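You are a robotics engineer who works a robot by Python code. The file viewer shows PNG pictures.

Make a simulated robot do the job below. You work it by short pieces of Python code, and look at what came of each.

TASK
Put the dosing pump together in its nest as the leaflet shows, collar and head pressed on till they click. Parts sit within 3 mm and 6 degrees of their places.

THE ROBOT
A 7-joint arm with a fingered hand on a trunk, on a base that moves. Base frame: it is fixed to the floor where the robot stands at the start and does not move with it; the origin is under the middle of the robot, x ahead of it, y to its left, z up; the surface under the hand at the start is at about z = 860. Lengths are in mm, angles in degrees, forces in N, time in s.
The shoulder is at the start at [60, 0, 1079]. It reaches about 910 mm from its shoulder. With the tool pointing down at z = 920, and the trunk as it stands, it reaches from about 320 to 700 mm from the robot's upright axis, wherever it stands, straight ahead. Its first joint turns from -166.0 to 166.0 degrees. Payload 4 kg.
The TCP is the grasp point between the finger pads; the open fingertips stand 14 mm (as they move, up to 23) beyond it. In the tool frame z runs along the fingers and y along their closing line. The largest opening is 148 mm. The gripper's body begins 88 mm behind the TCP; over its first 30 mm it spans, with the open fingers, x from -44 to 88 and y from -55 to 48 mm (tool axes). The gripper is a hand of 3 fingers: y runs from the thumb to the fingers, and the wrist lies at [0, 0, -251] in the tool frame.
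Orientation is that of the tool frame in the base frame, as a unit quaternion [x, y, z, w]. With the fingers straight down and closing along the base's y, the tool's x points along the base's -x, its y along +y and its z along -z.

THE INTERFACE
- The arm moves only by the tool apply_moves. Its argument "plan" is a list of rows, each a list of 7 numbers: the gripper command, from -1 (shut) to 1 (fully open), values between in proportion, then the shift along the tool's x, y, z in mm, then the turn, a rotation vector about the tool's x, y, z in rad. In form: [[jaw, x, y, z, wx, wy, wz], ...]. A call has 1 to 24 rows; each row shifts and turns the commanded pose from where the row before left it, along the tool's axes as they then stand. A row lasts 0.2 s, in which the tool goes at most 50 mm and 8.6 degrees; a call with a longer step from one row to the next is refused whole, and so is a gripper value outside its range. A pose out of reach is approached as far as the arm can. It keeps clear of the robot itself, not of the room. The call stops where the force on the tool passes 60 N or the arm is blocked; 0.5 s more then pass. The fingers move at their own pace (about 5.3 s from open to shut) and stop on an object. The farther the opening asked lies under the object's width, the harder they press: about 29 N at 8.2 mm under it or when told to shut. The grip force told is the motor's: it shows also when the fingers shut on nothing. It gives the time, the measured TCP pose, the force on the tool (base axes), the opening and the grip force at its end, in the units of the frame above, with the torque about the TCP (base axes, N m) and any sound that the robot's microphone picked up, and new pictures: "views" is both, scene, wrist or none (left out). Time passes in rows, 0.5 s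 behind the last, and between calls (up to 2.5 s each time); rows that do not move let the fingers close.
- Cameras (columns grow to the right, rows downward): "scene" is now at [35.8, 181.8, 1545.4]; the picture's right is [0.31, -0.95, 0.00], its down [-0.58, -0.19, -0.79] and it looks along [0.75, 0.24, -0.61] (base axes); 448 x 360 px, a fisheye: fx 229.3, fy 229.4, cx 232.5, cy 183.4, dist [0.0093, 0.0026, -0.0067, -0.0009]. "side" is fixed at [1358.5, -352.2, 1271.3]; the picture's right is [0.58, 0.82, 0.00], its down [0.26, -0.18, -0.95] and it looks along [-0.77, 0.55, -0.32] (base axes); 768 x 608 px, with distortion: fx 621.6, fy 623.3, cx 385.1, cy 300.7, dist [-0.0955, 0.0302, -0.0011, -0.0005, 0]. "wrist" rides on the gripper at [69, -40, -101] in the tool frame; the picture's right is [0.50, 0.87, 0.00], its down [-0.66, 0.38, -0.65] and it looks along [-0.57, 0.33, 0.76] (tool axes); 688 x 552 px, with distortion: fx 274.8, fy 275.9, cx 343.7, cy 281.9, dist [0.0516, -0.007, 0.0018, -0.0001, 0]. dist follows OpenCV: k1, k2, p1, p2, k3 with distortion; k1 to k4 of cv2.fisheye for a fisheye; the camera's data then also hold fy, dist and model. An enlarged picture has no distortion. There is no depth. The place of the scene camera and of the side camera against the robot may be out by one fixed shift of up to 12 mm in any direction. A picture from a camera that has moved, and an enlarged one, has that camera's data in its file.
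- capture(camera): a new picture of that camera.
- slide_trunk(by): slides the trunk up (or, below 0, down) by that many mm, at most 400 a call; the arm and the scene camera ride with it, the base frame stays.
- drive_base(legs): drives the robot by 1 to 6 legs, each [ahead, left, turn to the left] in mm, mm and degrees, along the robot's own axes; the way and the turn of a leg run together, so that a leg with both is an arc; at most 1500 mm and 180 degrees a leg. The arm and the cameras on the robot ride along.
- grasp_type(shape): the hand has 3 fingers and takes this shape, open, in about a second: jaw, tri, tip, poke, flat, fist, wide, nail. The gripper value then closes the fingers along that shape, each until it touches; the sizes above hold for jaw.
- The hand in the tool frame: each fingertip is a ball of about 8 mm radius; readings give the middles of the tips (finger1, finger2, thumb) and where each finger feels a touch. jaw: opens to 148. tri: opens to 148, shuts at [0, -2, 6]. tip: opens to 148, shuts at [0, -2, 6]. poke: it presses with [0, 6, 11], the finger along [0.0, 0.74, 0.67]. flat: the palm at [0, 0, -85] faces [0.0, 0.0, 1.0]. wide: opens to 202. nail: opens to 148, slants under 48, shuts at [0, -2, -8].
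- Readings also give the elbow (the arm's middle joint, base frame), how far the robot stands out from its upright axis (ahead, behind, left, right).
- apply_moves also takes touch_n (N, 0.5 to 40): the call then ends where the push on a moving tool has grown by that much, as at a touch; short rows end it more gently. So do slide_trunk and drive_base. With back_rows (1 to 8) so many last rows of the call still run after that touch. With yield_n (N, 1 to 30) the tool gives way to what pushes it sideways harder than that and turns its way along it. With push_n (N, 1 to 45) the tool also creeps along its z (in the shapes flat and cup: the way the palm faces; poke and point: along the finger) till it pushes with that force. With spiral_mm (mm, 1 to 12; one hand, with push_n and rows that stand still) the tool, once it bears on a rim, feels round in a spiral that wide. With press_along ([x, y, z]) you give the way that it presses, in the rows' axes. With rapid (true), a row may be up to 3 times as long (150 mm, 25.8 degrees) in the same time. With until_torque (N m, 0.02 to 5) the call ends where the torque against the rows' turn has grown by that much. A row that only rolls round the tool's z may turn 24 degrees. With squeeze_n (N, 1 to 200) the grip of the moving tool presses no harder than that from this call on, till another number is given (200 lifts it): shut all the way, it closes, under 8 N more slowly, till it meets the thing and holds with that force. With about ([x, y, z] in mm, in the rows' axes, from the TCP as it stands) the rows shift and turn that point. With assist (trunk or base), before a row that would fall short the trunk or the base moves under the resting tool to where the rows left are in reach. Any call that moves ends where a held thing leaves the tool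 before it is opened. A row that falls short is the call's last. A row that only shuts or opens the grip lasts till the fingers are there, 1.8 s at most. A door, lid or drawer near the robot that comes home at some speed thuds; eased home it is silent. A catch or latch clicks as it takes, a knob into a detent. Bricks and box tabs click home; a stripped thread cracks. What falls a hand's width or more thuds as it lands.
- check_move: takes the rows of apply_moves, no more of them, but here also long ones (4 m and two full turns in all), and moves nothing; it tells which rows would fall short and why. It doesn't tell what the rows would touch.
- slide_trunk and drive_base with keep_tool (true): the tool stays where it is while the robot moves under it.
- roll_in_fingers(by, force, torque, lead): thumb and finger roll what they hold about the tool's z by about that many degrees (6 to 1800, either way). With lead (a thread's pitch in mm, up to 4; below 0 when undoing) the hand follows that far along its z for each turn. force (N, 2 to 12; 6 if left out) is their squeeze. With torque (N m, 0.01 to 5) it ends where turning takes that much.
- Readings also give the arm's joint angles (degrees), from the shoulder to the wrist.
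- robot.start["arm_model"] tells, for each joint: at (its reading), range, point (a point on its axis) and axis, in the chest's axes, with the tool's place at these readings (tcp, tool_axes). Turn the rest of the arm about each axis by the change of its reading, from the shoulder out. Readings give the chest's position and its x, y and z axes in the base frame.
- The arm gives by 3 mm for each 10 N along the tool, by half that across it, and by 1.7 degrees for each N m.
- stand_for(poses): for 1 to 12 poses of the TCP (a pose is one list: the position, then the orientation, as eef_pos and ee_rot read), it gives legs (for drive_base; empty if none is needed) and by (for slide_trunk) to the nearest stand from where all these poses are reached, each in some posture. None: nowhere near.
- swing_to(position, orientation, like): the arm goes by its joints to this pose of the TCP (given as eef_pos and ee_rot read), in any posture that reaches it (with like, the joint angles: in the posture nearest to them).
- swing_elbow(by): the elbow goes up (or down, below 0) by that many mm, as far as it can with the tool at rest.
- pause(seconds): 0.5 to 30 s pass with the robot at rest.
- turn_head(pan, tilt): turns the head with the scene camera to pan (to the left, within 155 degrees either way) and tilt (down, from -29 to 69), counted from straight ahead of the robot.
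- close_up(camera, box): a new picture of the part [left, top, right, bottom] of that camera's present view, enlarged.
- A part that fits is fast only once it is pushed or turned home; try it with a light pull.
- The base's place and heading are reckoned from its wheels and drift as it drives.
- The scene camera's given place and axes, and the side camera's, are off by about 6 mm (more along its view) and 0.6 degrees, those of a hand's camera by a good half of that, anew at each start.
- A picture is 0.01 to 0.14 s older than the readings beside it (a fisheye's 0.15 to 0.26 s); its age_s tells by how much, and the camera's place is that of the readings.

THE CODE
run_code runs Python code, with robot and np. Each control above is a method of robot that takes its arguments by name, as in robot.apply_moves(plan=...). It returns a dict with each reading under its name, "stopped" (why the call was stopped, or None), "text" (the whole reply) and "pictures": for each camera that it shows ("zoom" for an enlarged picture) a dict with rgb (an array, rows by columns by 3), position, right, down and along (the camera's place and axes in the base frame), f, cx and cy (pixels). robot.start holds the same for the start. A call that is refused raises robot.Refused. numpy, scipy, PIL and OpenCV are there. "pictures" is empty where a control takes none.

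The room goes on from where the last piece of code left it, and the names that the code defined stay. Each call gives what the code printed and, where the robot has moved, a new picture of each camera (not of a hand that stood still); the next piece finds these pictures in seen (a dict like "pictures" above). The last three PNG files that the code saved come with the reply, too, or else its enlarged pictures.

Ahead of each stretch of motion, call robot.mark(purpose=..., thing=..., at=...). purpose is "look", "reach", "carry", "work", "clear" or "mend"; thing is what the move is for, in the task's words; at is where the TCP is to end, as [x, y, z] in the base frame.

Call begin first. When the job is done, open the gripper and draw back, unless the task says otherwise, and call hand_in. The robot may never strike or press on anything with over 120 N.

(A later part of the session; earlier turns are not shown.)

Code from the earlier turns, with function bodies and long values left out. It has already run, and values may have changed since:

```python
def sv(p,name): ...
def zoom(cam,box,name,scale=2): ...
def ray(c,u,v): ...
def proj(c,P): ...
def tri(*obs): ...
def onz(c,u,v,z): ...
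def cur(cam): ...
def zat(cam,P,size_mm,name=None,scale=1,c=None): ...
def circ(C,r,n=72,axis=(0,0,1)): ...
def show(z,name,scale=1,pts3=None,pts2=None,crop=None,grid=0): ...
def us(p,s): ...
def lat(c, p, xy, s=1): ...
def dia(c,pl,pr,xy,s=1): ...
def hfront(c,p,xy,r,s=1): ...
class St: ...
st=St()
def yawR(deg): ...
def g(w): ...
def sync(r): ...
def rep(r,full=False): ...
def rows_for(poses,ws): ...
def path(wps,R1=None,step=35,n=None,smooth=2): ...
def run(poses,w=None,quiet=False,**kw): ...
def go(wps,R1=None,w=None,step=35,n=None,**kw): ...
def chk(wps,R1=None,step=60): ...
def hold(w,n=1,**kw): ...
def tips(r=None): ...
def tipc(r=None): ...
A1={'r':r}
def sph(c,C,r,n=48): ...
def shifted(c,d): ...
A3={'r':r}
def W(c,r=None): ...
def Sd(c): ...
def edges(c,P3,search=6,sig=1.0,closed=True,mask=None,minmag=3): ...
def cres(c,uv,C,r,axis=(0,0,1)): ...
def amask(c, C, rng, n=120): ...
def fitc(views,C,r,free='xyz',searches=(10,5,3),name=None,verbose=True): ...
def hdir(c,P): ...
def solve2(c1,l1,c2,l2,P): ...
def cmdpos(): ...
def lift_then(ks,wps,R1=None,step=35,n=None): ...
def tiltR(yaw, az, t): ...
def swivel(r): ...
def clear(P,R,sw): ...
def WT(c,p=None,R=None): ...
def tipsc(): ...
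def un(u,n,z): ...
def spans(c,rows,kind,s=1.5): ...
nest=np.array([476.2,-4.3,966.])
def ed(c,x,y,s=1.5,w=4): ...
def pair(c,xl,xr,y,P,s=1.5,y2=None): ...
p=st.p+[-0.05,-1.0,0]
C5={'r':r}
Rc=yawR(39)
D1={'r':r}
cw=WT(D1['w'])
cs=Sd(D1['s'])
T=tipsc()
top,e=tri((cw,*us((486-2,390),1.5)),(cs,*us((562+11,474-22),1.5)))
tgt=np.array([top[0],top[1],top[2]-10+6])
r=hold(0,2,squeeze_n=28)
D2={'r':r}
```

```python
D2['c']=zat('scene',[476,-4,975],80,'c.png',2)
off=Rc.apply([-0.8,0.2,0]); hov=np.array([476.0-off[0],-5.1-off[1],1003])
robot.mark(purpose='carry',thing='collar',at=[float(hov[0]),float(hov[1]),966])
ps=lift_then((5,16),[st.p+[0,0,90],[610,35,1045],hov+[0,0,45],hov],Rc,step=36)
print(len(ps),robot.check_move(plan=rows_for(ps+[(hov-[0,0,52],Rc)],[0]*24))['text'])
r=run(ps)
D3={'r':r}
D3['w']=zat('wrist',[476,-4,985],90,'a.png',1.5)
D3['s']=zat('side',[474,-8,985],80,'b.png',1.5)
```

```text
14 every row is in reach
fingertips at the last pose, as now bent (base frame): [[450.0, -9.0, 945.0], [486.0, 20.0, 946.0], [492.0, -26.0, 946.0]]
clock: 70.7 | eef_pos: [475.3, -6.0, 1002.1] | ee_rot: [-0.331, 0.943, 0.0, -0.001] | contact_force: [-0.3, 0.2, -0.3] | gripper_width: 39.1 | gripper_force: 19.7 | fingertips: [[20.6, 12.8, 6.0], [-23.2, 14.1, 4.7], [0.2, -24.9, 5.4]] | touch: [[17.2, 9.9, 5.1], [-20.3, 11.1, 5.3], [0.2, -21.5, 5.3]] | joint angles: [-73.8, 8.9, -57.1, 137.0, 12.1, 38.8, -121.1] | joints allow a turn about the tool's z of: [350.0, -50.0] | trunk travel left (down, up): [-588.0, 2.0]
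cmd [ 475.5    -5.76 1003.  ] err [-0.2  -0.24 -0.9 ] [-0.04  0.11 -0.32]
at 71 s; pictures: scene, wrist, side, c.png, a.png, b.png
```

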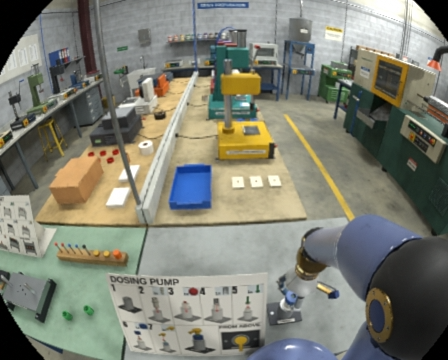

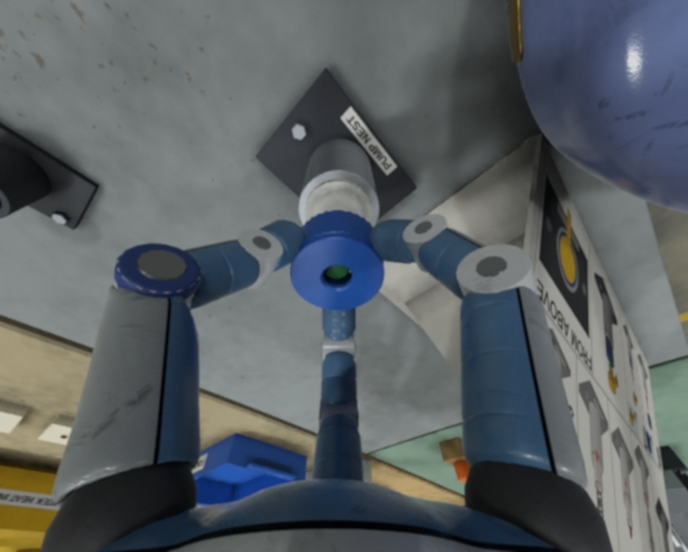

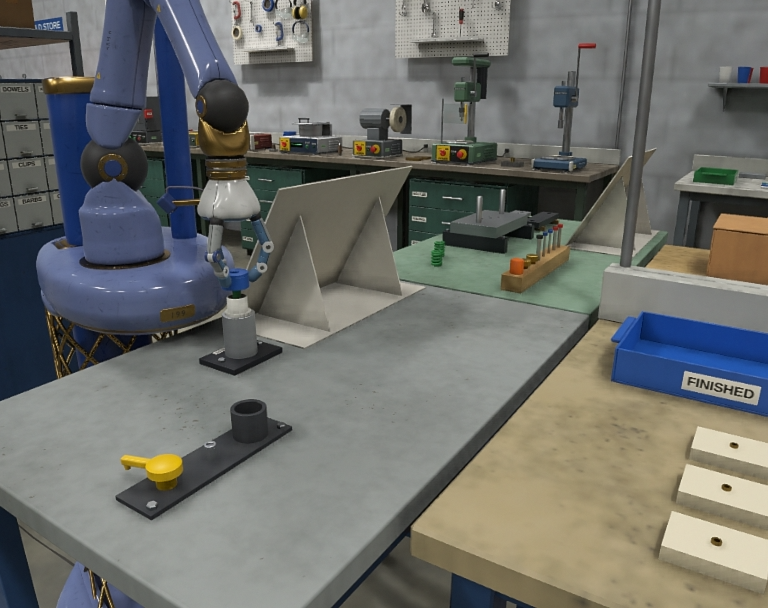

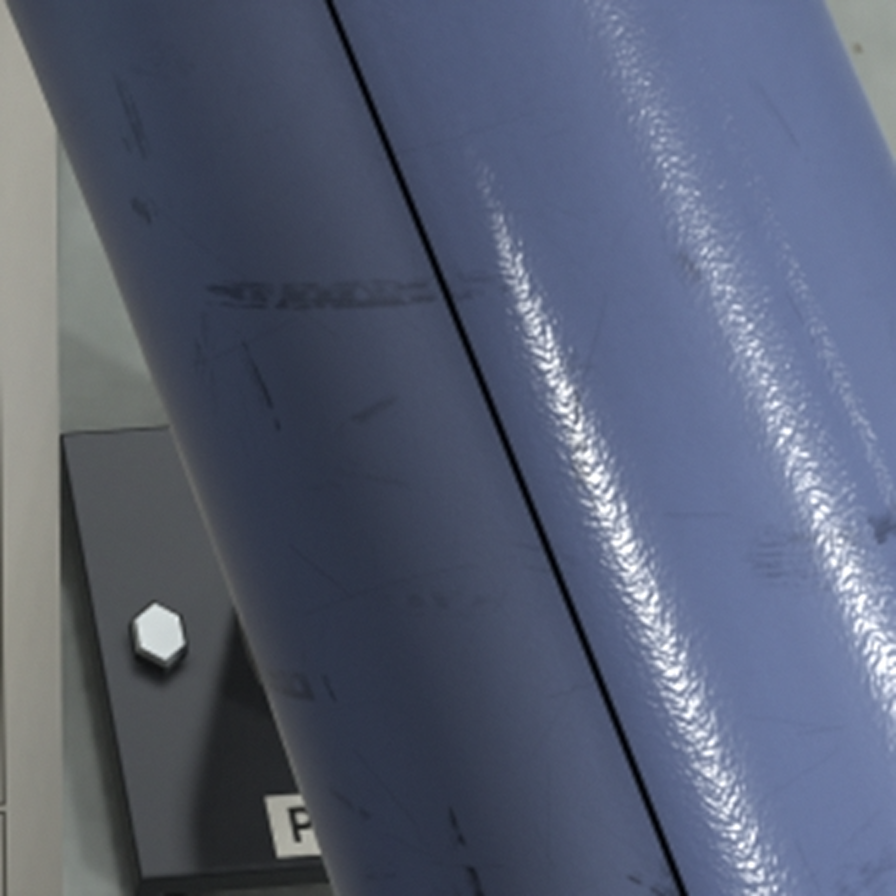

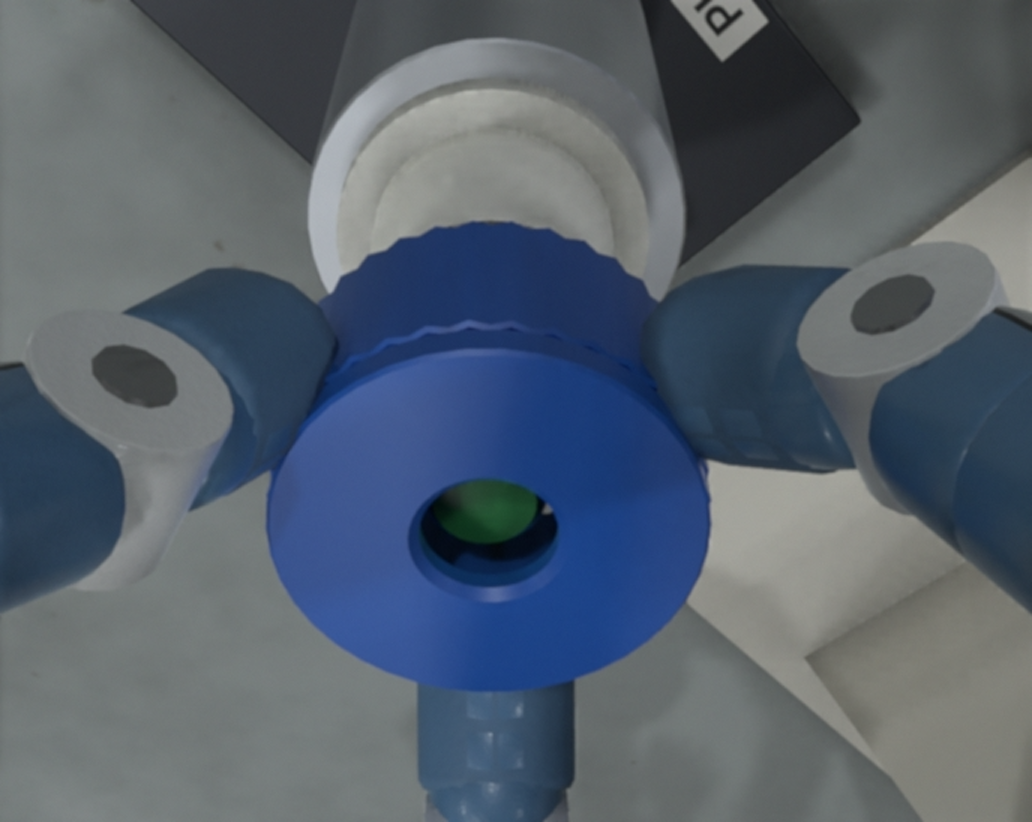

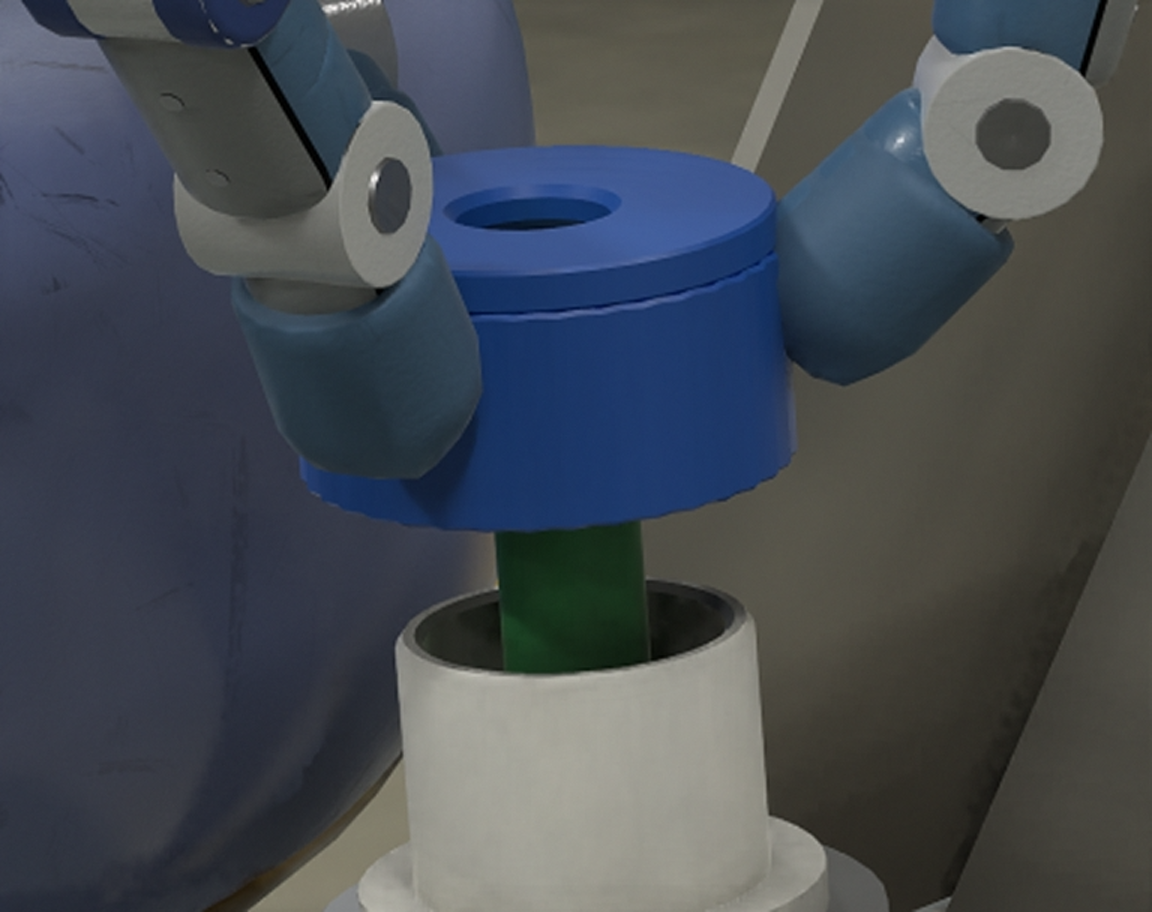

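```python
cw=WT(D3['w']);cs=Sd(D3['s'])
a=pair(cs,398,758,680,nest,y2=665); b=pair(cs,300,795,472,nest,y2=440); h_=dia(cs,(443,213),(622,202),nest,1.5); s_=pair(cs,497,643,560,nest)
c_=pair(cw,308,686,205,nest,y2=210); d_=pair(cw,267,710,520,nest,y2=520); e_=dia(cw,(408,540),(570,540),nest,1.5); f_=dia(cw,(435,505),(538,505),nest,1.5)
print('neck',a,'collar',b,'hole',h_,'stem',s_);print('nest',c_,'collar',d_,'hole',e_,'stem',f_)
print('vs neck',solve2(cs,b[1]-a[1],cw,d_[1]-c_[1],nest),'vs stem',solve2(cs,h_[1]-0.29,cw,e_[1]-f_[1],nest))
```

```text
neck [ 31.93   0.   961.69] collar [ 43.86  -0.97 982.49] hole [  15.66   -0.7  1005.69] stem [ 12.93   0.04 972.38]
nest [ 49.82  -0.39 951.81] collar [  42.34   -0.41 1011.62] hole [  15.64   -0.39 1008.76] stem [  10.29   -0.04 1002.82]
vs neck [-0.41 -0.89] vs stem [-0.72 -0.78]
at 71 s; pictures: none, as the robot has not moved
```

```python
p=st.p+[0.55,0.9,0]
r=run([(np.array([p[0],p[1],z]),st.R) for z in (1000.5,998,996,993,989,986.5,984.5,982,978,974,971,969,967,965,963,961)],touch_n=5)
D4={'r':r}
D4['w']=zat('wrist',[476,-4,965],90,'a.png',1.5)
D4['s']=zat('side',[474,-8,972],80,'b.png',1.5)
```

```text
stopped: stopped in row 15: the force on the tool changed by as much as was asked; the commanded pose now lies on the row's line, as far along as the tool got
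clock: 74.2 | eef_pos: [476.3, -5.2, 968.4] | ee_rot: [-0.331, 0.944, 0.001, 0.0] | contact_force: [0.1, 0.4, -0.5] | gripper_width: 39.2 | gripper_force: 27.6 | fingertips: [[22.9, 12.8, 4.7], [-23.1, 14.4, 5.3], [0.2, -24.9, 5.4]] | touch: [[18.4, 10.0, 5.0], [-18.8, 11.6, 5.5], [-0.1, -20.9, 5.3]] | joint angles: [-65.7, 15.8, -49.7, 138.6, 22.5, 33.1, -130.8] | joints allow a turn about the tool's z of: [350.0, -50.0] | trunk travel left (down, up): [-588.0, 2.0] | heard: snap | stopped in row 15: the force on the tool changed by as much as was asked; the commanded pose now lies on the row's line, as far along as the tool got
cmd [476.3  -5.2 968.4] err [0. 0. 0.] [0. 0. 0.]
at 74 s; pictures: scene, wrist, side, a.png, b.png
```

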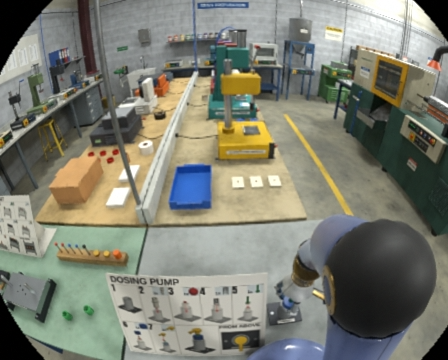

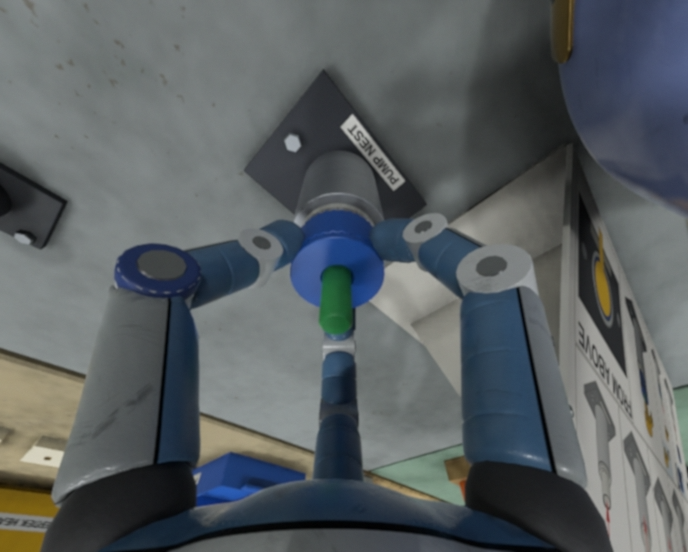

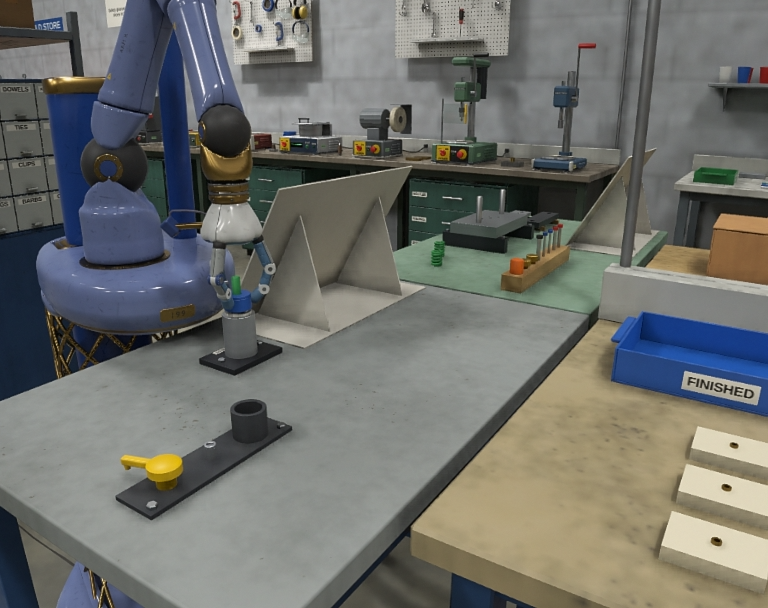

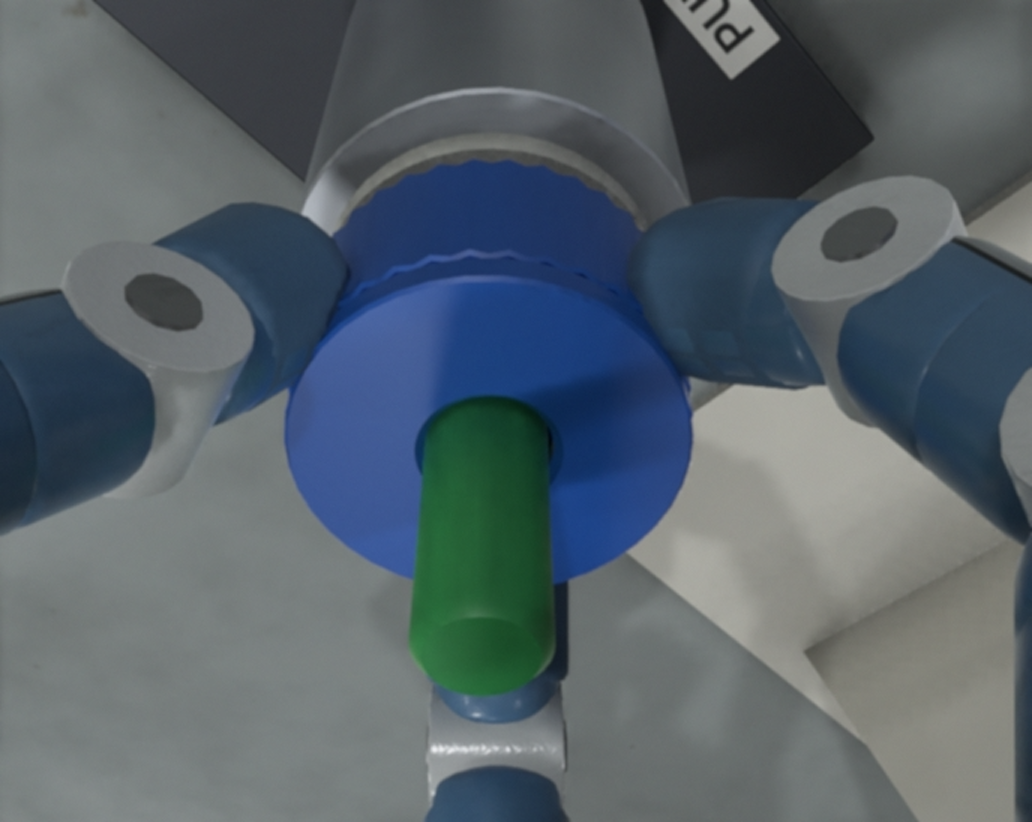

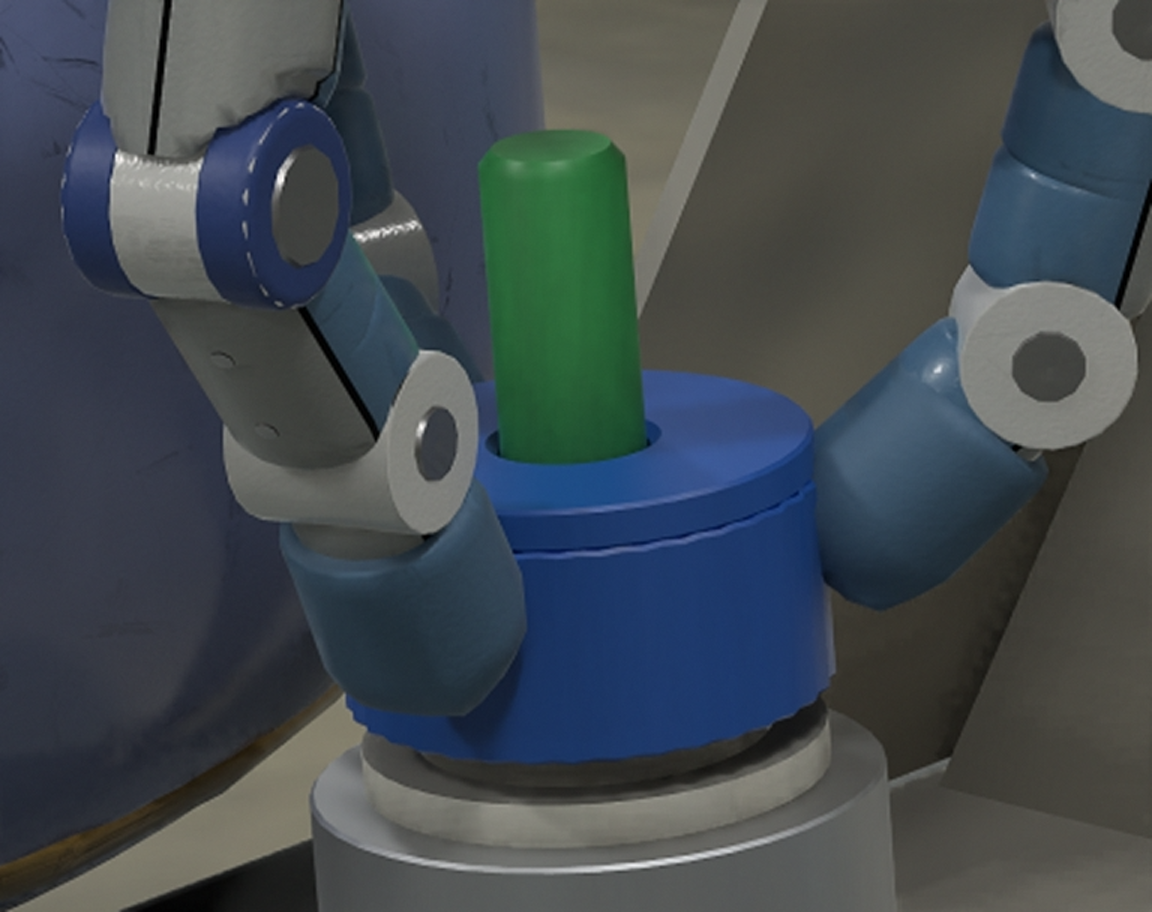

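```python
cs=Sd(D4['s'])
print('collar top',lat(cs,(573,440),nest,1.5),'bottom',hfront(cs,(595,762),nest,22,1.5),'flange top',hfront(cs,(598,803),nest,21,1.5),'flange bot',hfront(cs,(600,845),nest,21,1.5),'nest',hfront(cs,(602,866),nest,25.7,1.5),'stem',lat(cs,(552,146),nest,1.5))
zl=zoom('scene',[180,325,222,358],'a.png',2)
```

```text
collar top (np.float64(0.23225917530425022), np.float64(970.6540238519535)) bottom 947.2 flange top 942.9 flange bot 938.9 nest 938.6 stem (np.float64(0.4597621715271316), np.float64(998.4958129391097))
at 74 s; pictures: a.png
```

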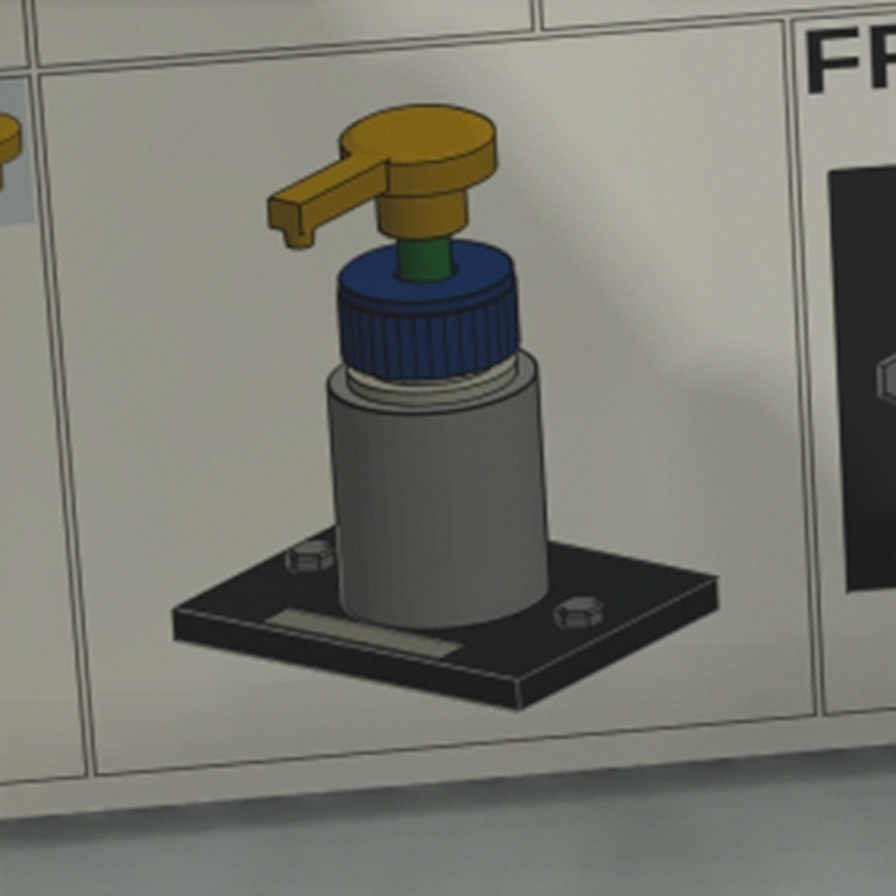

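```python
st.R=Rc; st.p=cmdpos(); p0=st.p.copy(); print(p0)
robot.mark(purpose='work',thing='collar',at=[float(v) for v in p0])
r=run([(p0+[0,0,-k],Rc) for k in (2,4,5.5)],touch_n=18)
if r['stopped']: st.R=Rc; st.p=cmdpos()
r=run([(p0+[0,0,k],Rc) for k in (0,3)])
D5={'r':r}
D5['s']=zat('side',[474,-8,972],80,'b.png',1.5)
```

```text
[476.59  -4.32 967.84]
clock: 75.1 | eef_pos: [475.6, -5.3, 966.2] | ee_rot: [-0.331, 0.943, 0.001, 0.0] | contact_force: [-2.4, -0.6, 10.4] | gripper_width: 39.5 | gripper_force: 28.0 | fingertips: [[22.9, 12.8, 4.7], [-23.1, 14.4, 5.3], [0.2, -24.9, 5.4]] | touch: [[17.4, 11.3, 5.1], [-19.1, 11.6, 5.0], [0.0, -21.2, 4.1]] | joint angles: [-65.0, 16.3, -49.1, 138.4, 23.1, 33.0, -131.3] | joints allow a turn about the tool's z of: [350.0, -50.0] | trunk travel left (down, up): [-588.0, 2.0]
cmd [476.59  -4.32 962.34] err [-0.99 -0.98  3.86] [ 0.11  0.04 -0.32]
clock: 75.8 | eef_pos: [476.1, -3.9, 970.2] | ee_rot: [-0.331, 0.943, 0.001, -0.001] | contact_force: [-2.1, -0.8, -1.3] | gripper_width: 39.5 | gripper_force: 28.1 | fingertips: [[22.9, 12.8, 4.7], [-23.1, 14.4, 5.3], [0.2, -24.9, 5.4]] | touch: [[18.3, 10.4, 4.5], [-18.8, 10.3, 4.4], [0.3, -20.8, 4.9]] | joint angles: [-66.0, 15.4, -49.9, 138.2, 21.6, 33.8, -129.9] | joints allow a turn about the tool's z of: [350.0, -50.0] | trunk travel left (down, up): [-588.0, 2.0]
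cmd [476.59  -4.32 970.84] err [-0.49  0.42 -0.64] [ 0.07  0.15 -0.32]
at 76 s; pictures: scene, wrist, side, b.png
```

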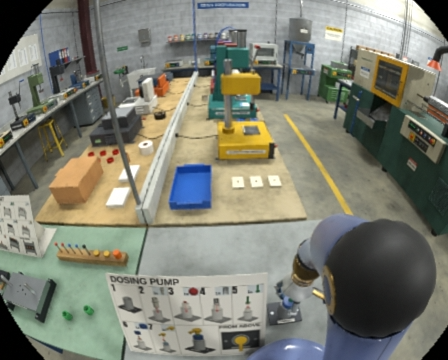

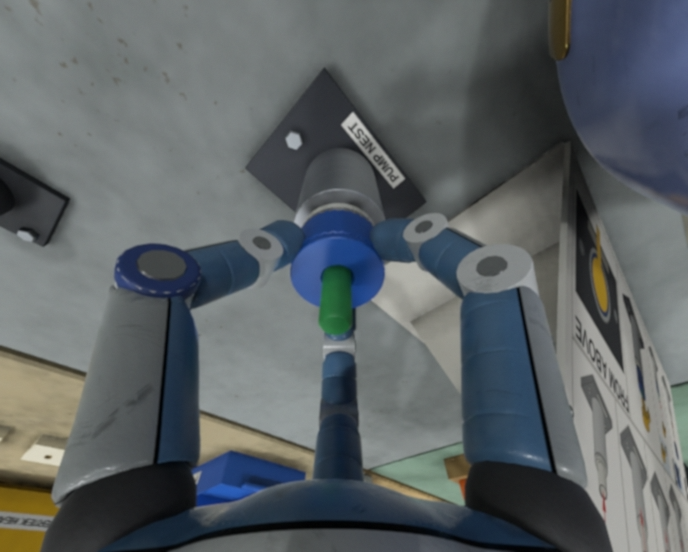

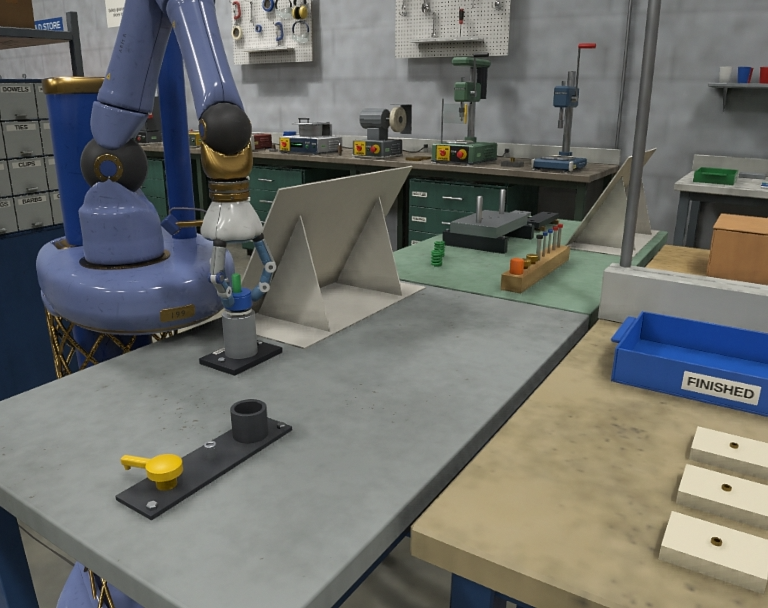

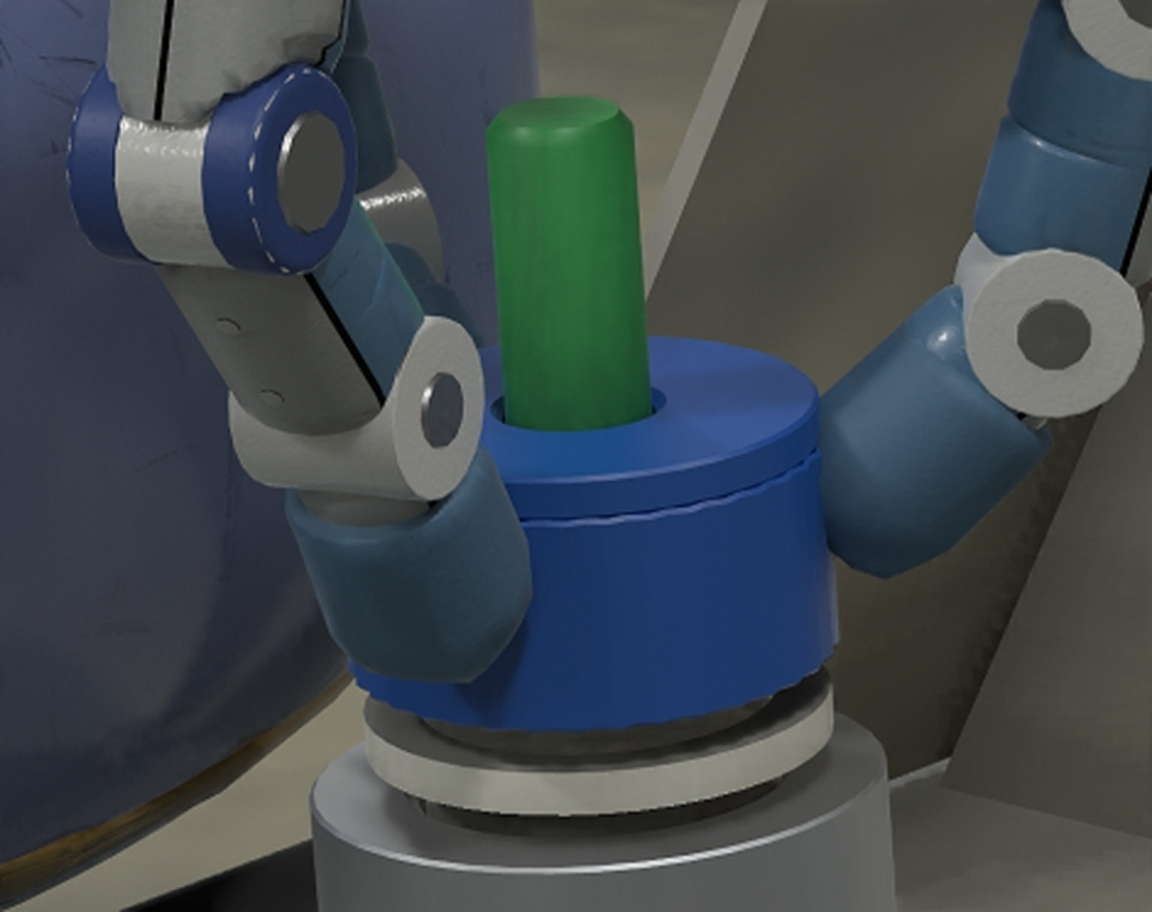

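```python
def az(v): return round(float(np.degrees(np.arctan2(v[1],v[0]))%360),2)
c=W(A1['w_head'])
print('spout',az(onz(c,*us((285,160),1.5),894.5)-onz(c,*us((459,431),1.5),894.5)),az(onz(c,*us((385,140),1.5),887)-onz(c,*us((543,400),1.5),887)))
c=W(A3['w']); print('nest side edges',az(onz(c,*us((267,5),1.5),871)-onz(c,*us((269,334),1.5),871)),az(onz(c,*us((782,46),1.5),871)-onz(c,*us((692,389),1.5),871)),'bolts',az(onz(c,*us((316,182),1.5),876)-onz(c,*us((687,236),1.5),876))-90)
r=run([(p0+[-0.3,-0.3,k],Rc) for k in (1,-1.5)])
robot.mark(purpose='clear',thing='collar',at=[476,-5,1025])
r=hold(54,1,squeeze_n=28)
robot.mark(purpose='reach',thing='head',at=[765,-215,897])
Rh=yawR(17)
r=go([st.p+[0,0,75],[720,-182,1010],[765,-215,960],[765,-215,920]],Rh,w=54,step=38)
E1={'r':r}
E1['w']=zat('wrist',[757,-222,900],105)
E1['s']=zat('side',[762,-220,905],90)
E1['n']=zat('side',[474,-8,972],80,'c.png',1.5)
cw=WT(E1['w']);cs=Sd(E1['s']);T=tipsc()
show(cw,'a.png',1.5,pts3=[sph(cw,t,8) for t in T]+[T])
show(cs,'b.png',1.5,pts3=[sph(cs,t,8) for t in T]+[T]); print(proj(cs,T)*1.5)
```

```text
spout 221.14 221.94
nest side edges 201.85 202.31 bolts 202.05
clock: 76.7 | eef_pos: [476.0, -3.6, 966.3] | ee_rot: [-0.331, 0.943, 0.001, 0.0] | contact_force: [-2.0, 0.4, 0.9] | gripper_width: 38.9 | gripper_force: 19.6 | fingertips: [[22.9, 12.8, 4.7], [-23.1, 14.4, 5.3], [-0.7, -25.9, 5.4]] | touch: [[18.1, 9.4, 4.5], [-20.2, 10.5, 4.9], [0.0, -20.9, 4.9]] | joint angles: [-65.2, 15.9, -49.2, 138.5, 22.5, 33.0, -130.7] | joints allow a turn about the tool's z of: [350.0, -50.0] | trunk travel left (down, up): [-588.0, 2.0]
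cmd [476.29  -4.62 966.34] err [-0.29  1.02 -0.04] [ 0.11  0.04 -0.32]
clock: 77.9 | eef_pos: [476.4, -3.9, 966.1] | ee_rot: [-0.331, 0.943, 0.001, 0.001] | contact_force: [0.4, -0.3, -0.8] | mean force: [-0.55, 0.28, 0.73] | gripper_width: 54.6 | gripper_force: 0.0 | fingertips: [[31.3, 18.2, 5.6], [-30.4, 17.9, 6.6], [0.0, -35.2, 5.8]] | joint angles: [-65.2, 15.9, -49.2, 138.5, 22.6, 33.0, -130.8] | joints allow a turn about the tool's z of: [350.0, -50.0] | trunk travel left (down, up): [-588.0, 2.0]
cmd [476.29  -4.62 966.34] err [ 0.11  0.72 -0.24] [ 0.15 -0.07 -0.32]
clock: 81.2 | eef_pos: [762.2, -217.6, 916.9] | ee_rot: [-0.145, 0.989, 0.001, -0.002] | contact_force: [-0.3, -0.7, -0.6] | gripper_width: 54.5 | gripper_force: 0.0 | fingertips: [[30.3, 17.7, 7.1], [-30.4, 18.5, 6.0], [0.0, -35.2, 5.8]] | joint angles: [-11.3, 60.4, -41.5, 72.1, 40.6, 62.4, -140.9] | joints allow a turn about the tool's z of: [320.0, -80.0] | trunk travel left (down, up): [-588.0, 2.0]
cmd [ 765. -215.  920.] err [-2.8 -2.6 -3.1] [ 0.08  0.24 -0.32]
[[556.44 186.07]
 [907.44 368.68]
 [250.38 500.86]]
at 81 s; pictures: scene, wrist, side, c.png, a.png, b.png
```

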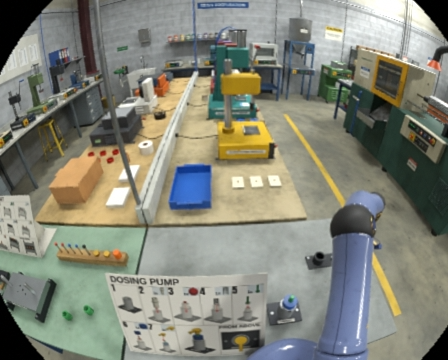

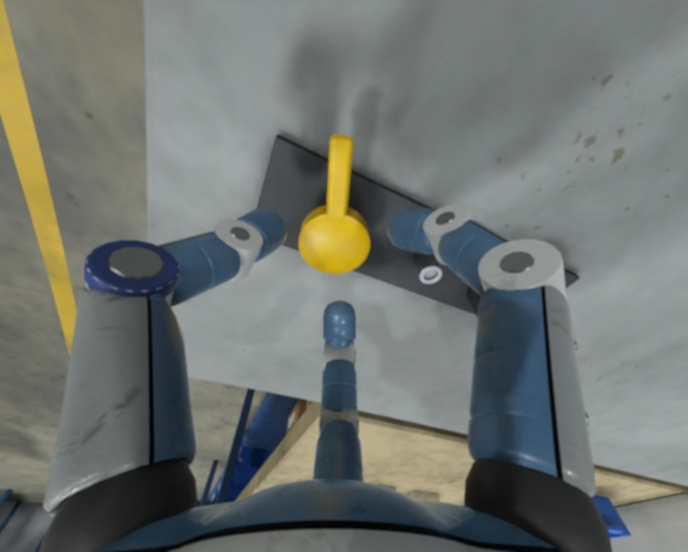

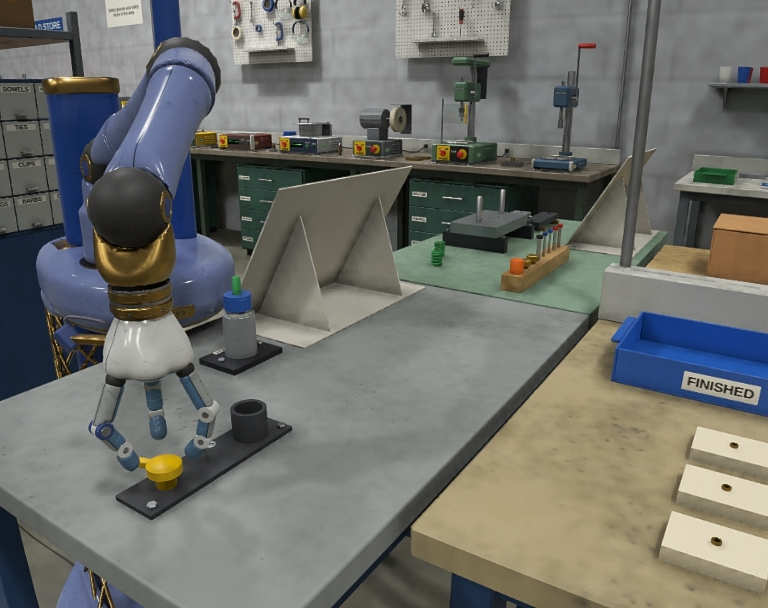

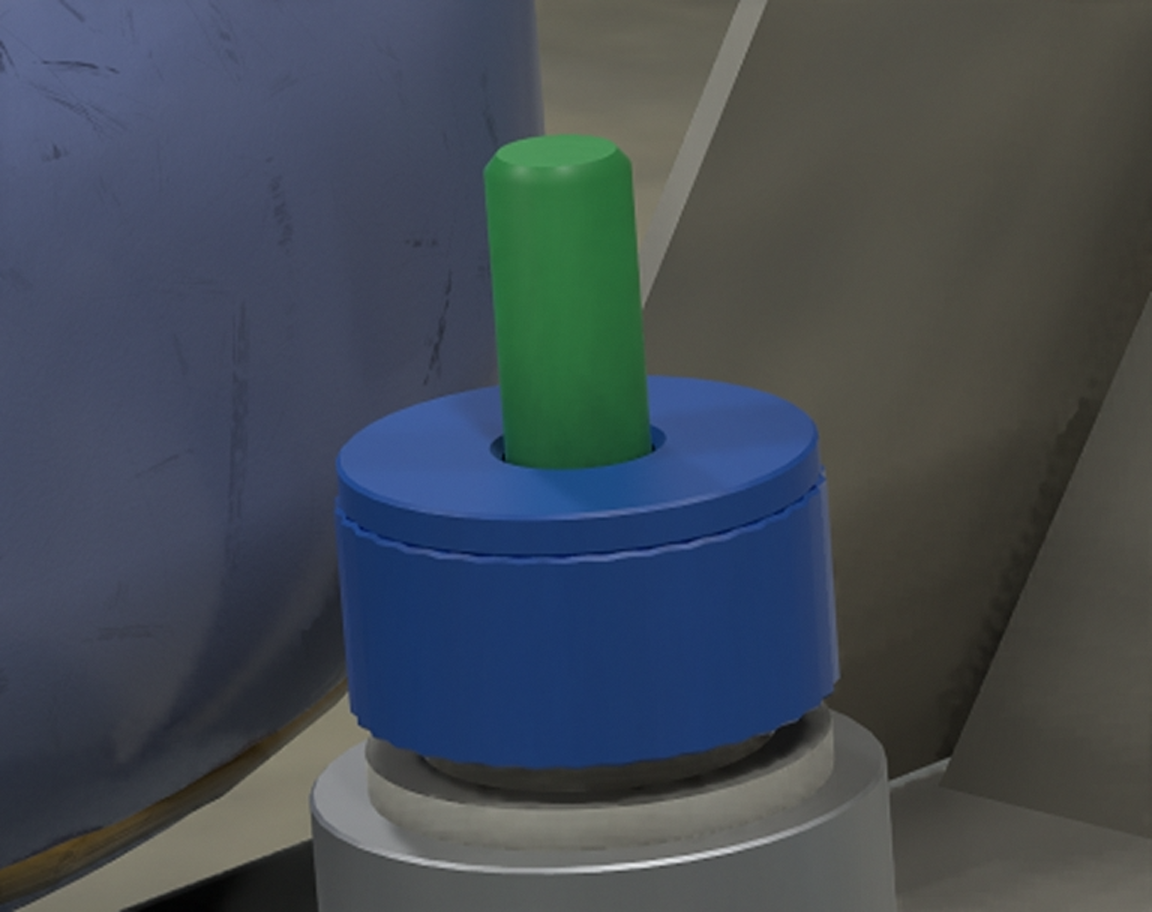

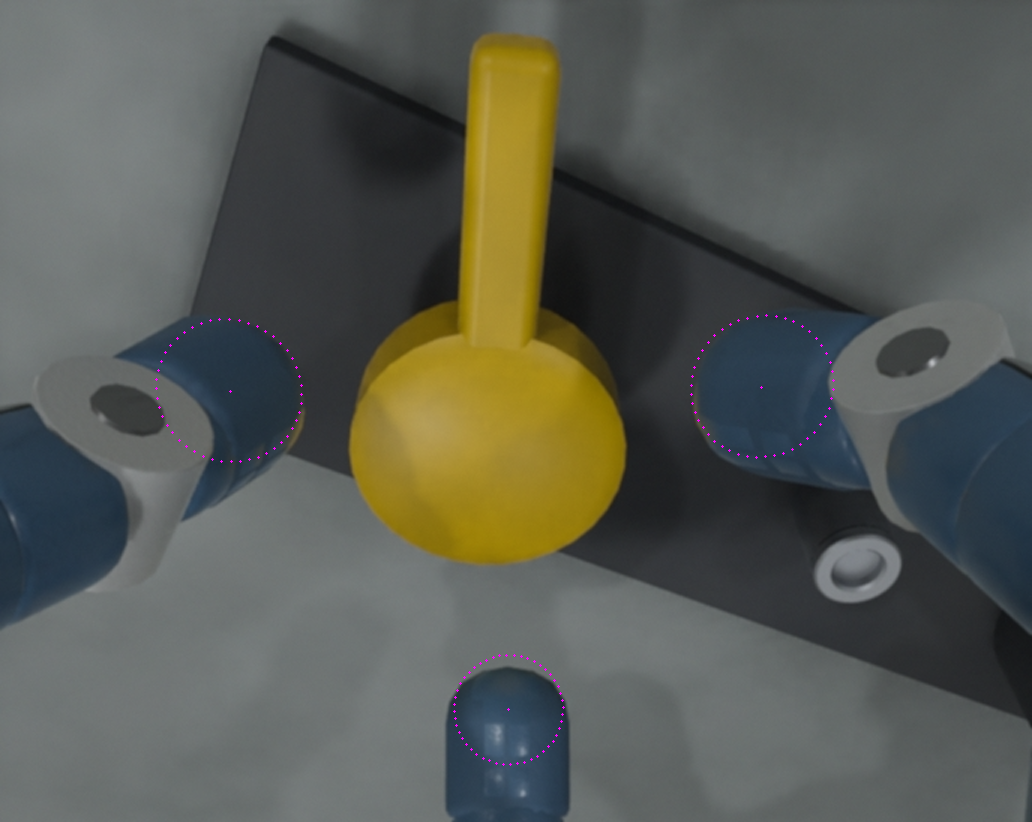

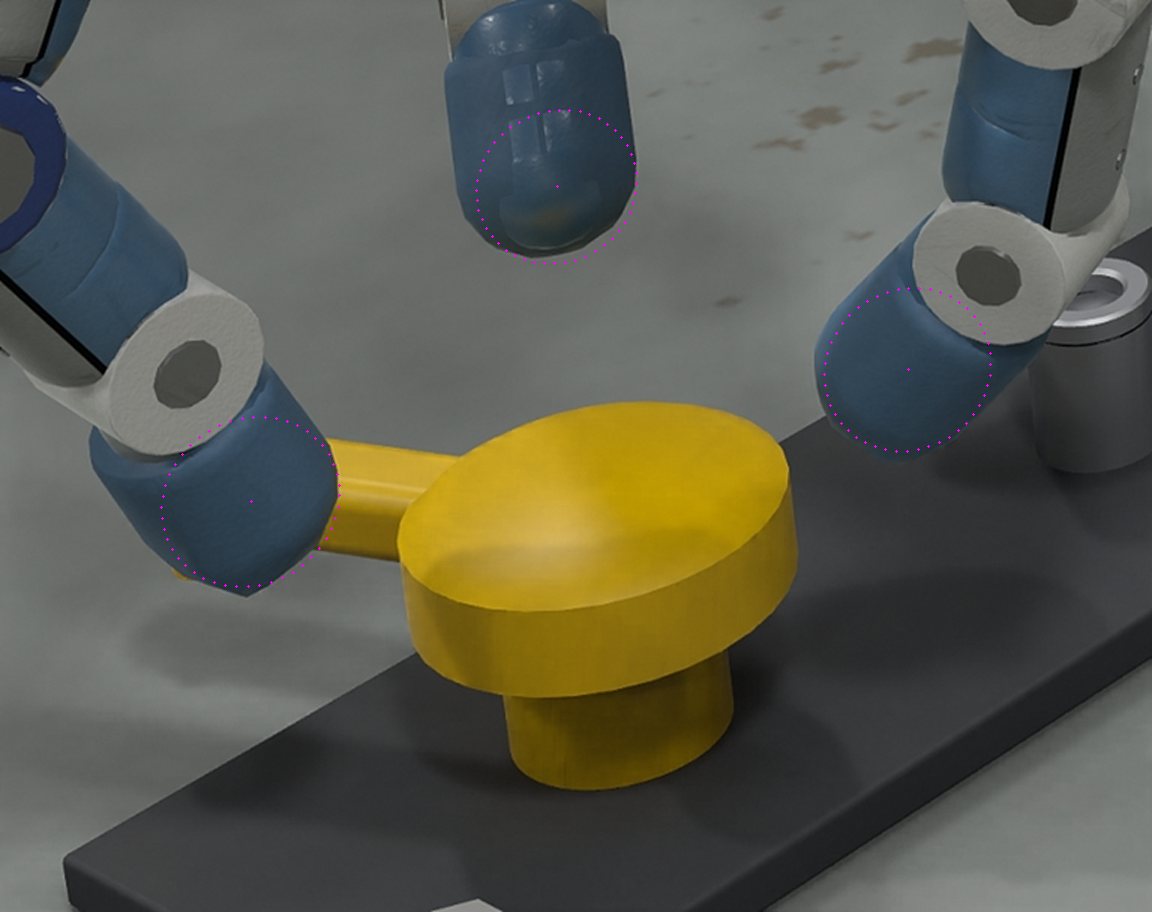

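```python
top,e=tri((cw,*us((488,454),1.5)),(cs,*us((594+8,506-2),1.5)));print(top,e)
csh=shifted(cs,0.75*cs['right']-0.2*cs['down'])
top2,_=fitc([(cw,[(20,180)]),(csh,None)],top,19,'xyzr',name=['a.png','b.png'],searches=(6,4,3))
tgt=np.array([top2[0],top2[1],top2[2]-4.3+5])
r=go([tgt+[0,0,12],tgt],n=3,w=50)
E2={'r':r}
E2['w']=zat('wrist',[760,-219,893],90,'a.png',1.5)
E2['s']=zat('side',[762,-218,897],80,'b.png',1.5)
```

```text
[ 767.81 -214.67  896.88] [0.1, 0.1]
fit [ 767.98 -214.54  897.38] 19.02 med res 0.32 199
clock: 82.2 | eef_pos: [765.4, -215.6, 895.1] | ee_rot: [-0.145, 0.989, 0.001, -0.003] | contact_force: [0.6, 0.3, -0.5] | gripper_width: 49.7 | gripper_force: 0.1 | fingertips: [[27.7, 16.5, 5.3], [-28.0, 16.3, 5.1], [0.4, -33.1, 5.7]] | joint angles: [-11.3, 63.5, -41.9, 71.1, 43.0, 61.3, -141.6] | joints allow a turn about the tool's z of: [320.0, -80.0] | trunk travel left (down, up): [-588.0, 2.0]
cmd [ 767.98 -214.54  898.08] err [-2.58 -1.06 -2.98] [ 0.06  0.36 -0.32]
at 82 s; pictures: scene, wrist, side, a.png, b.png
```

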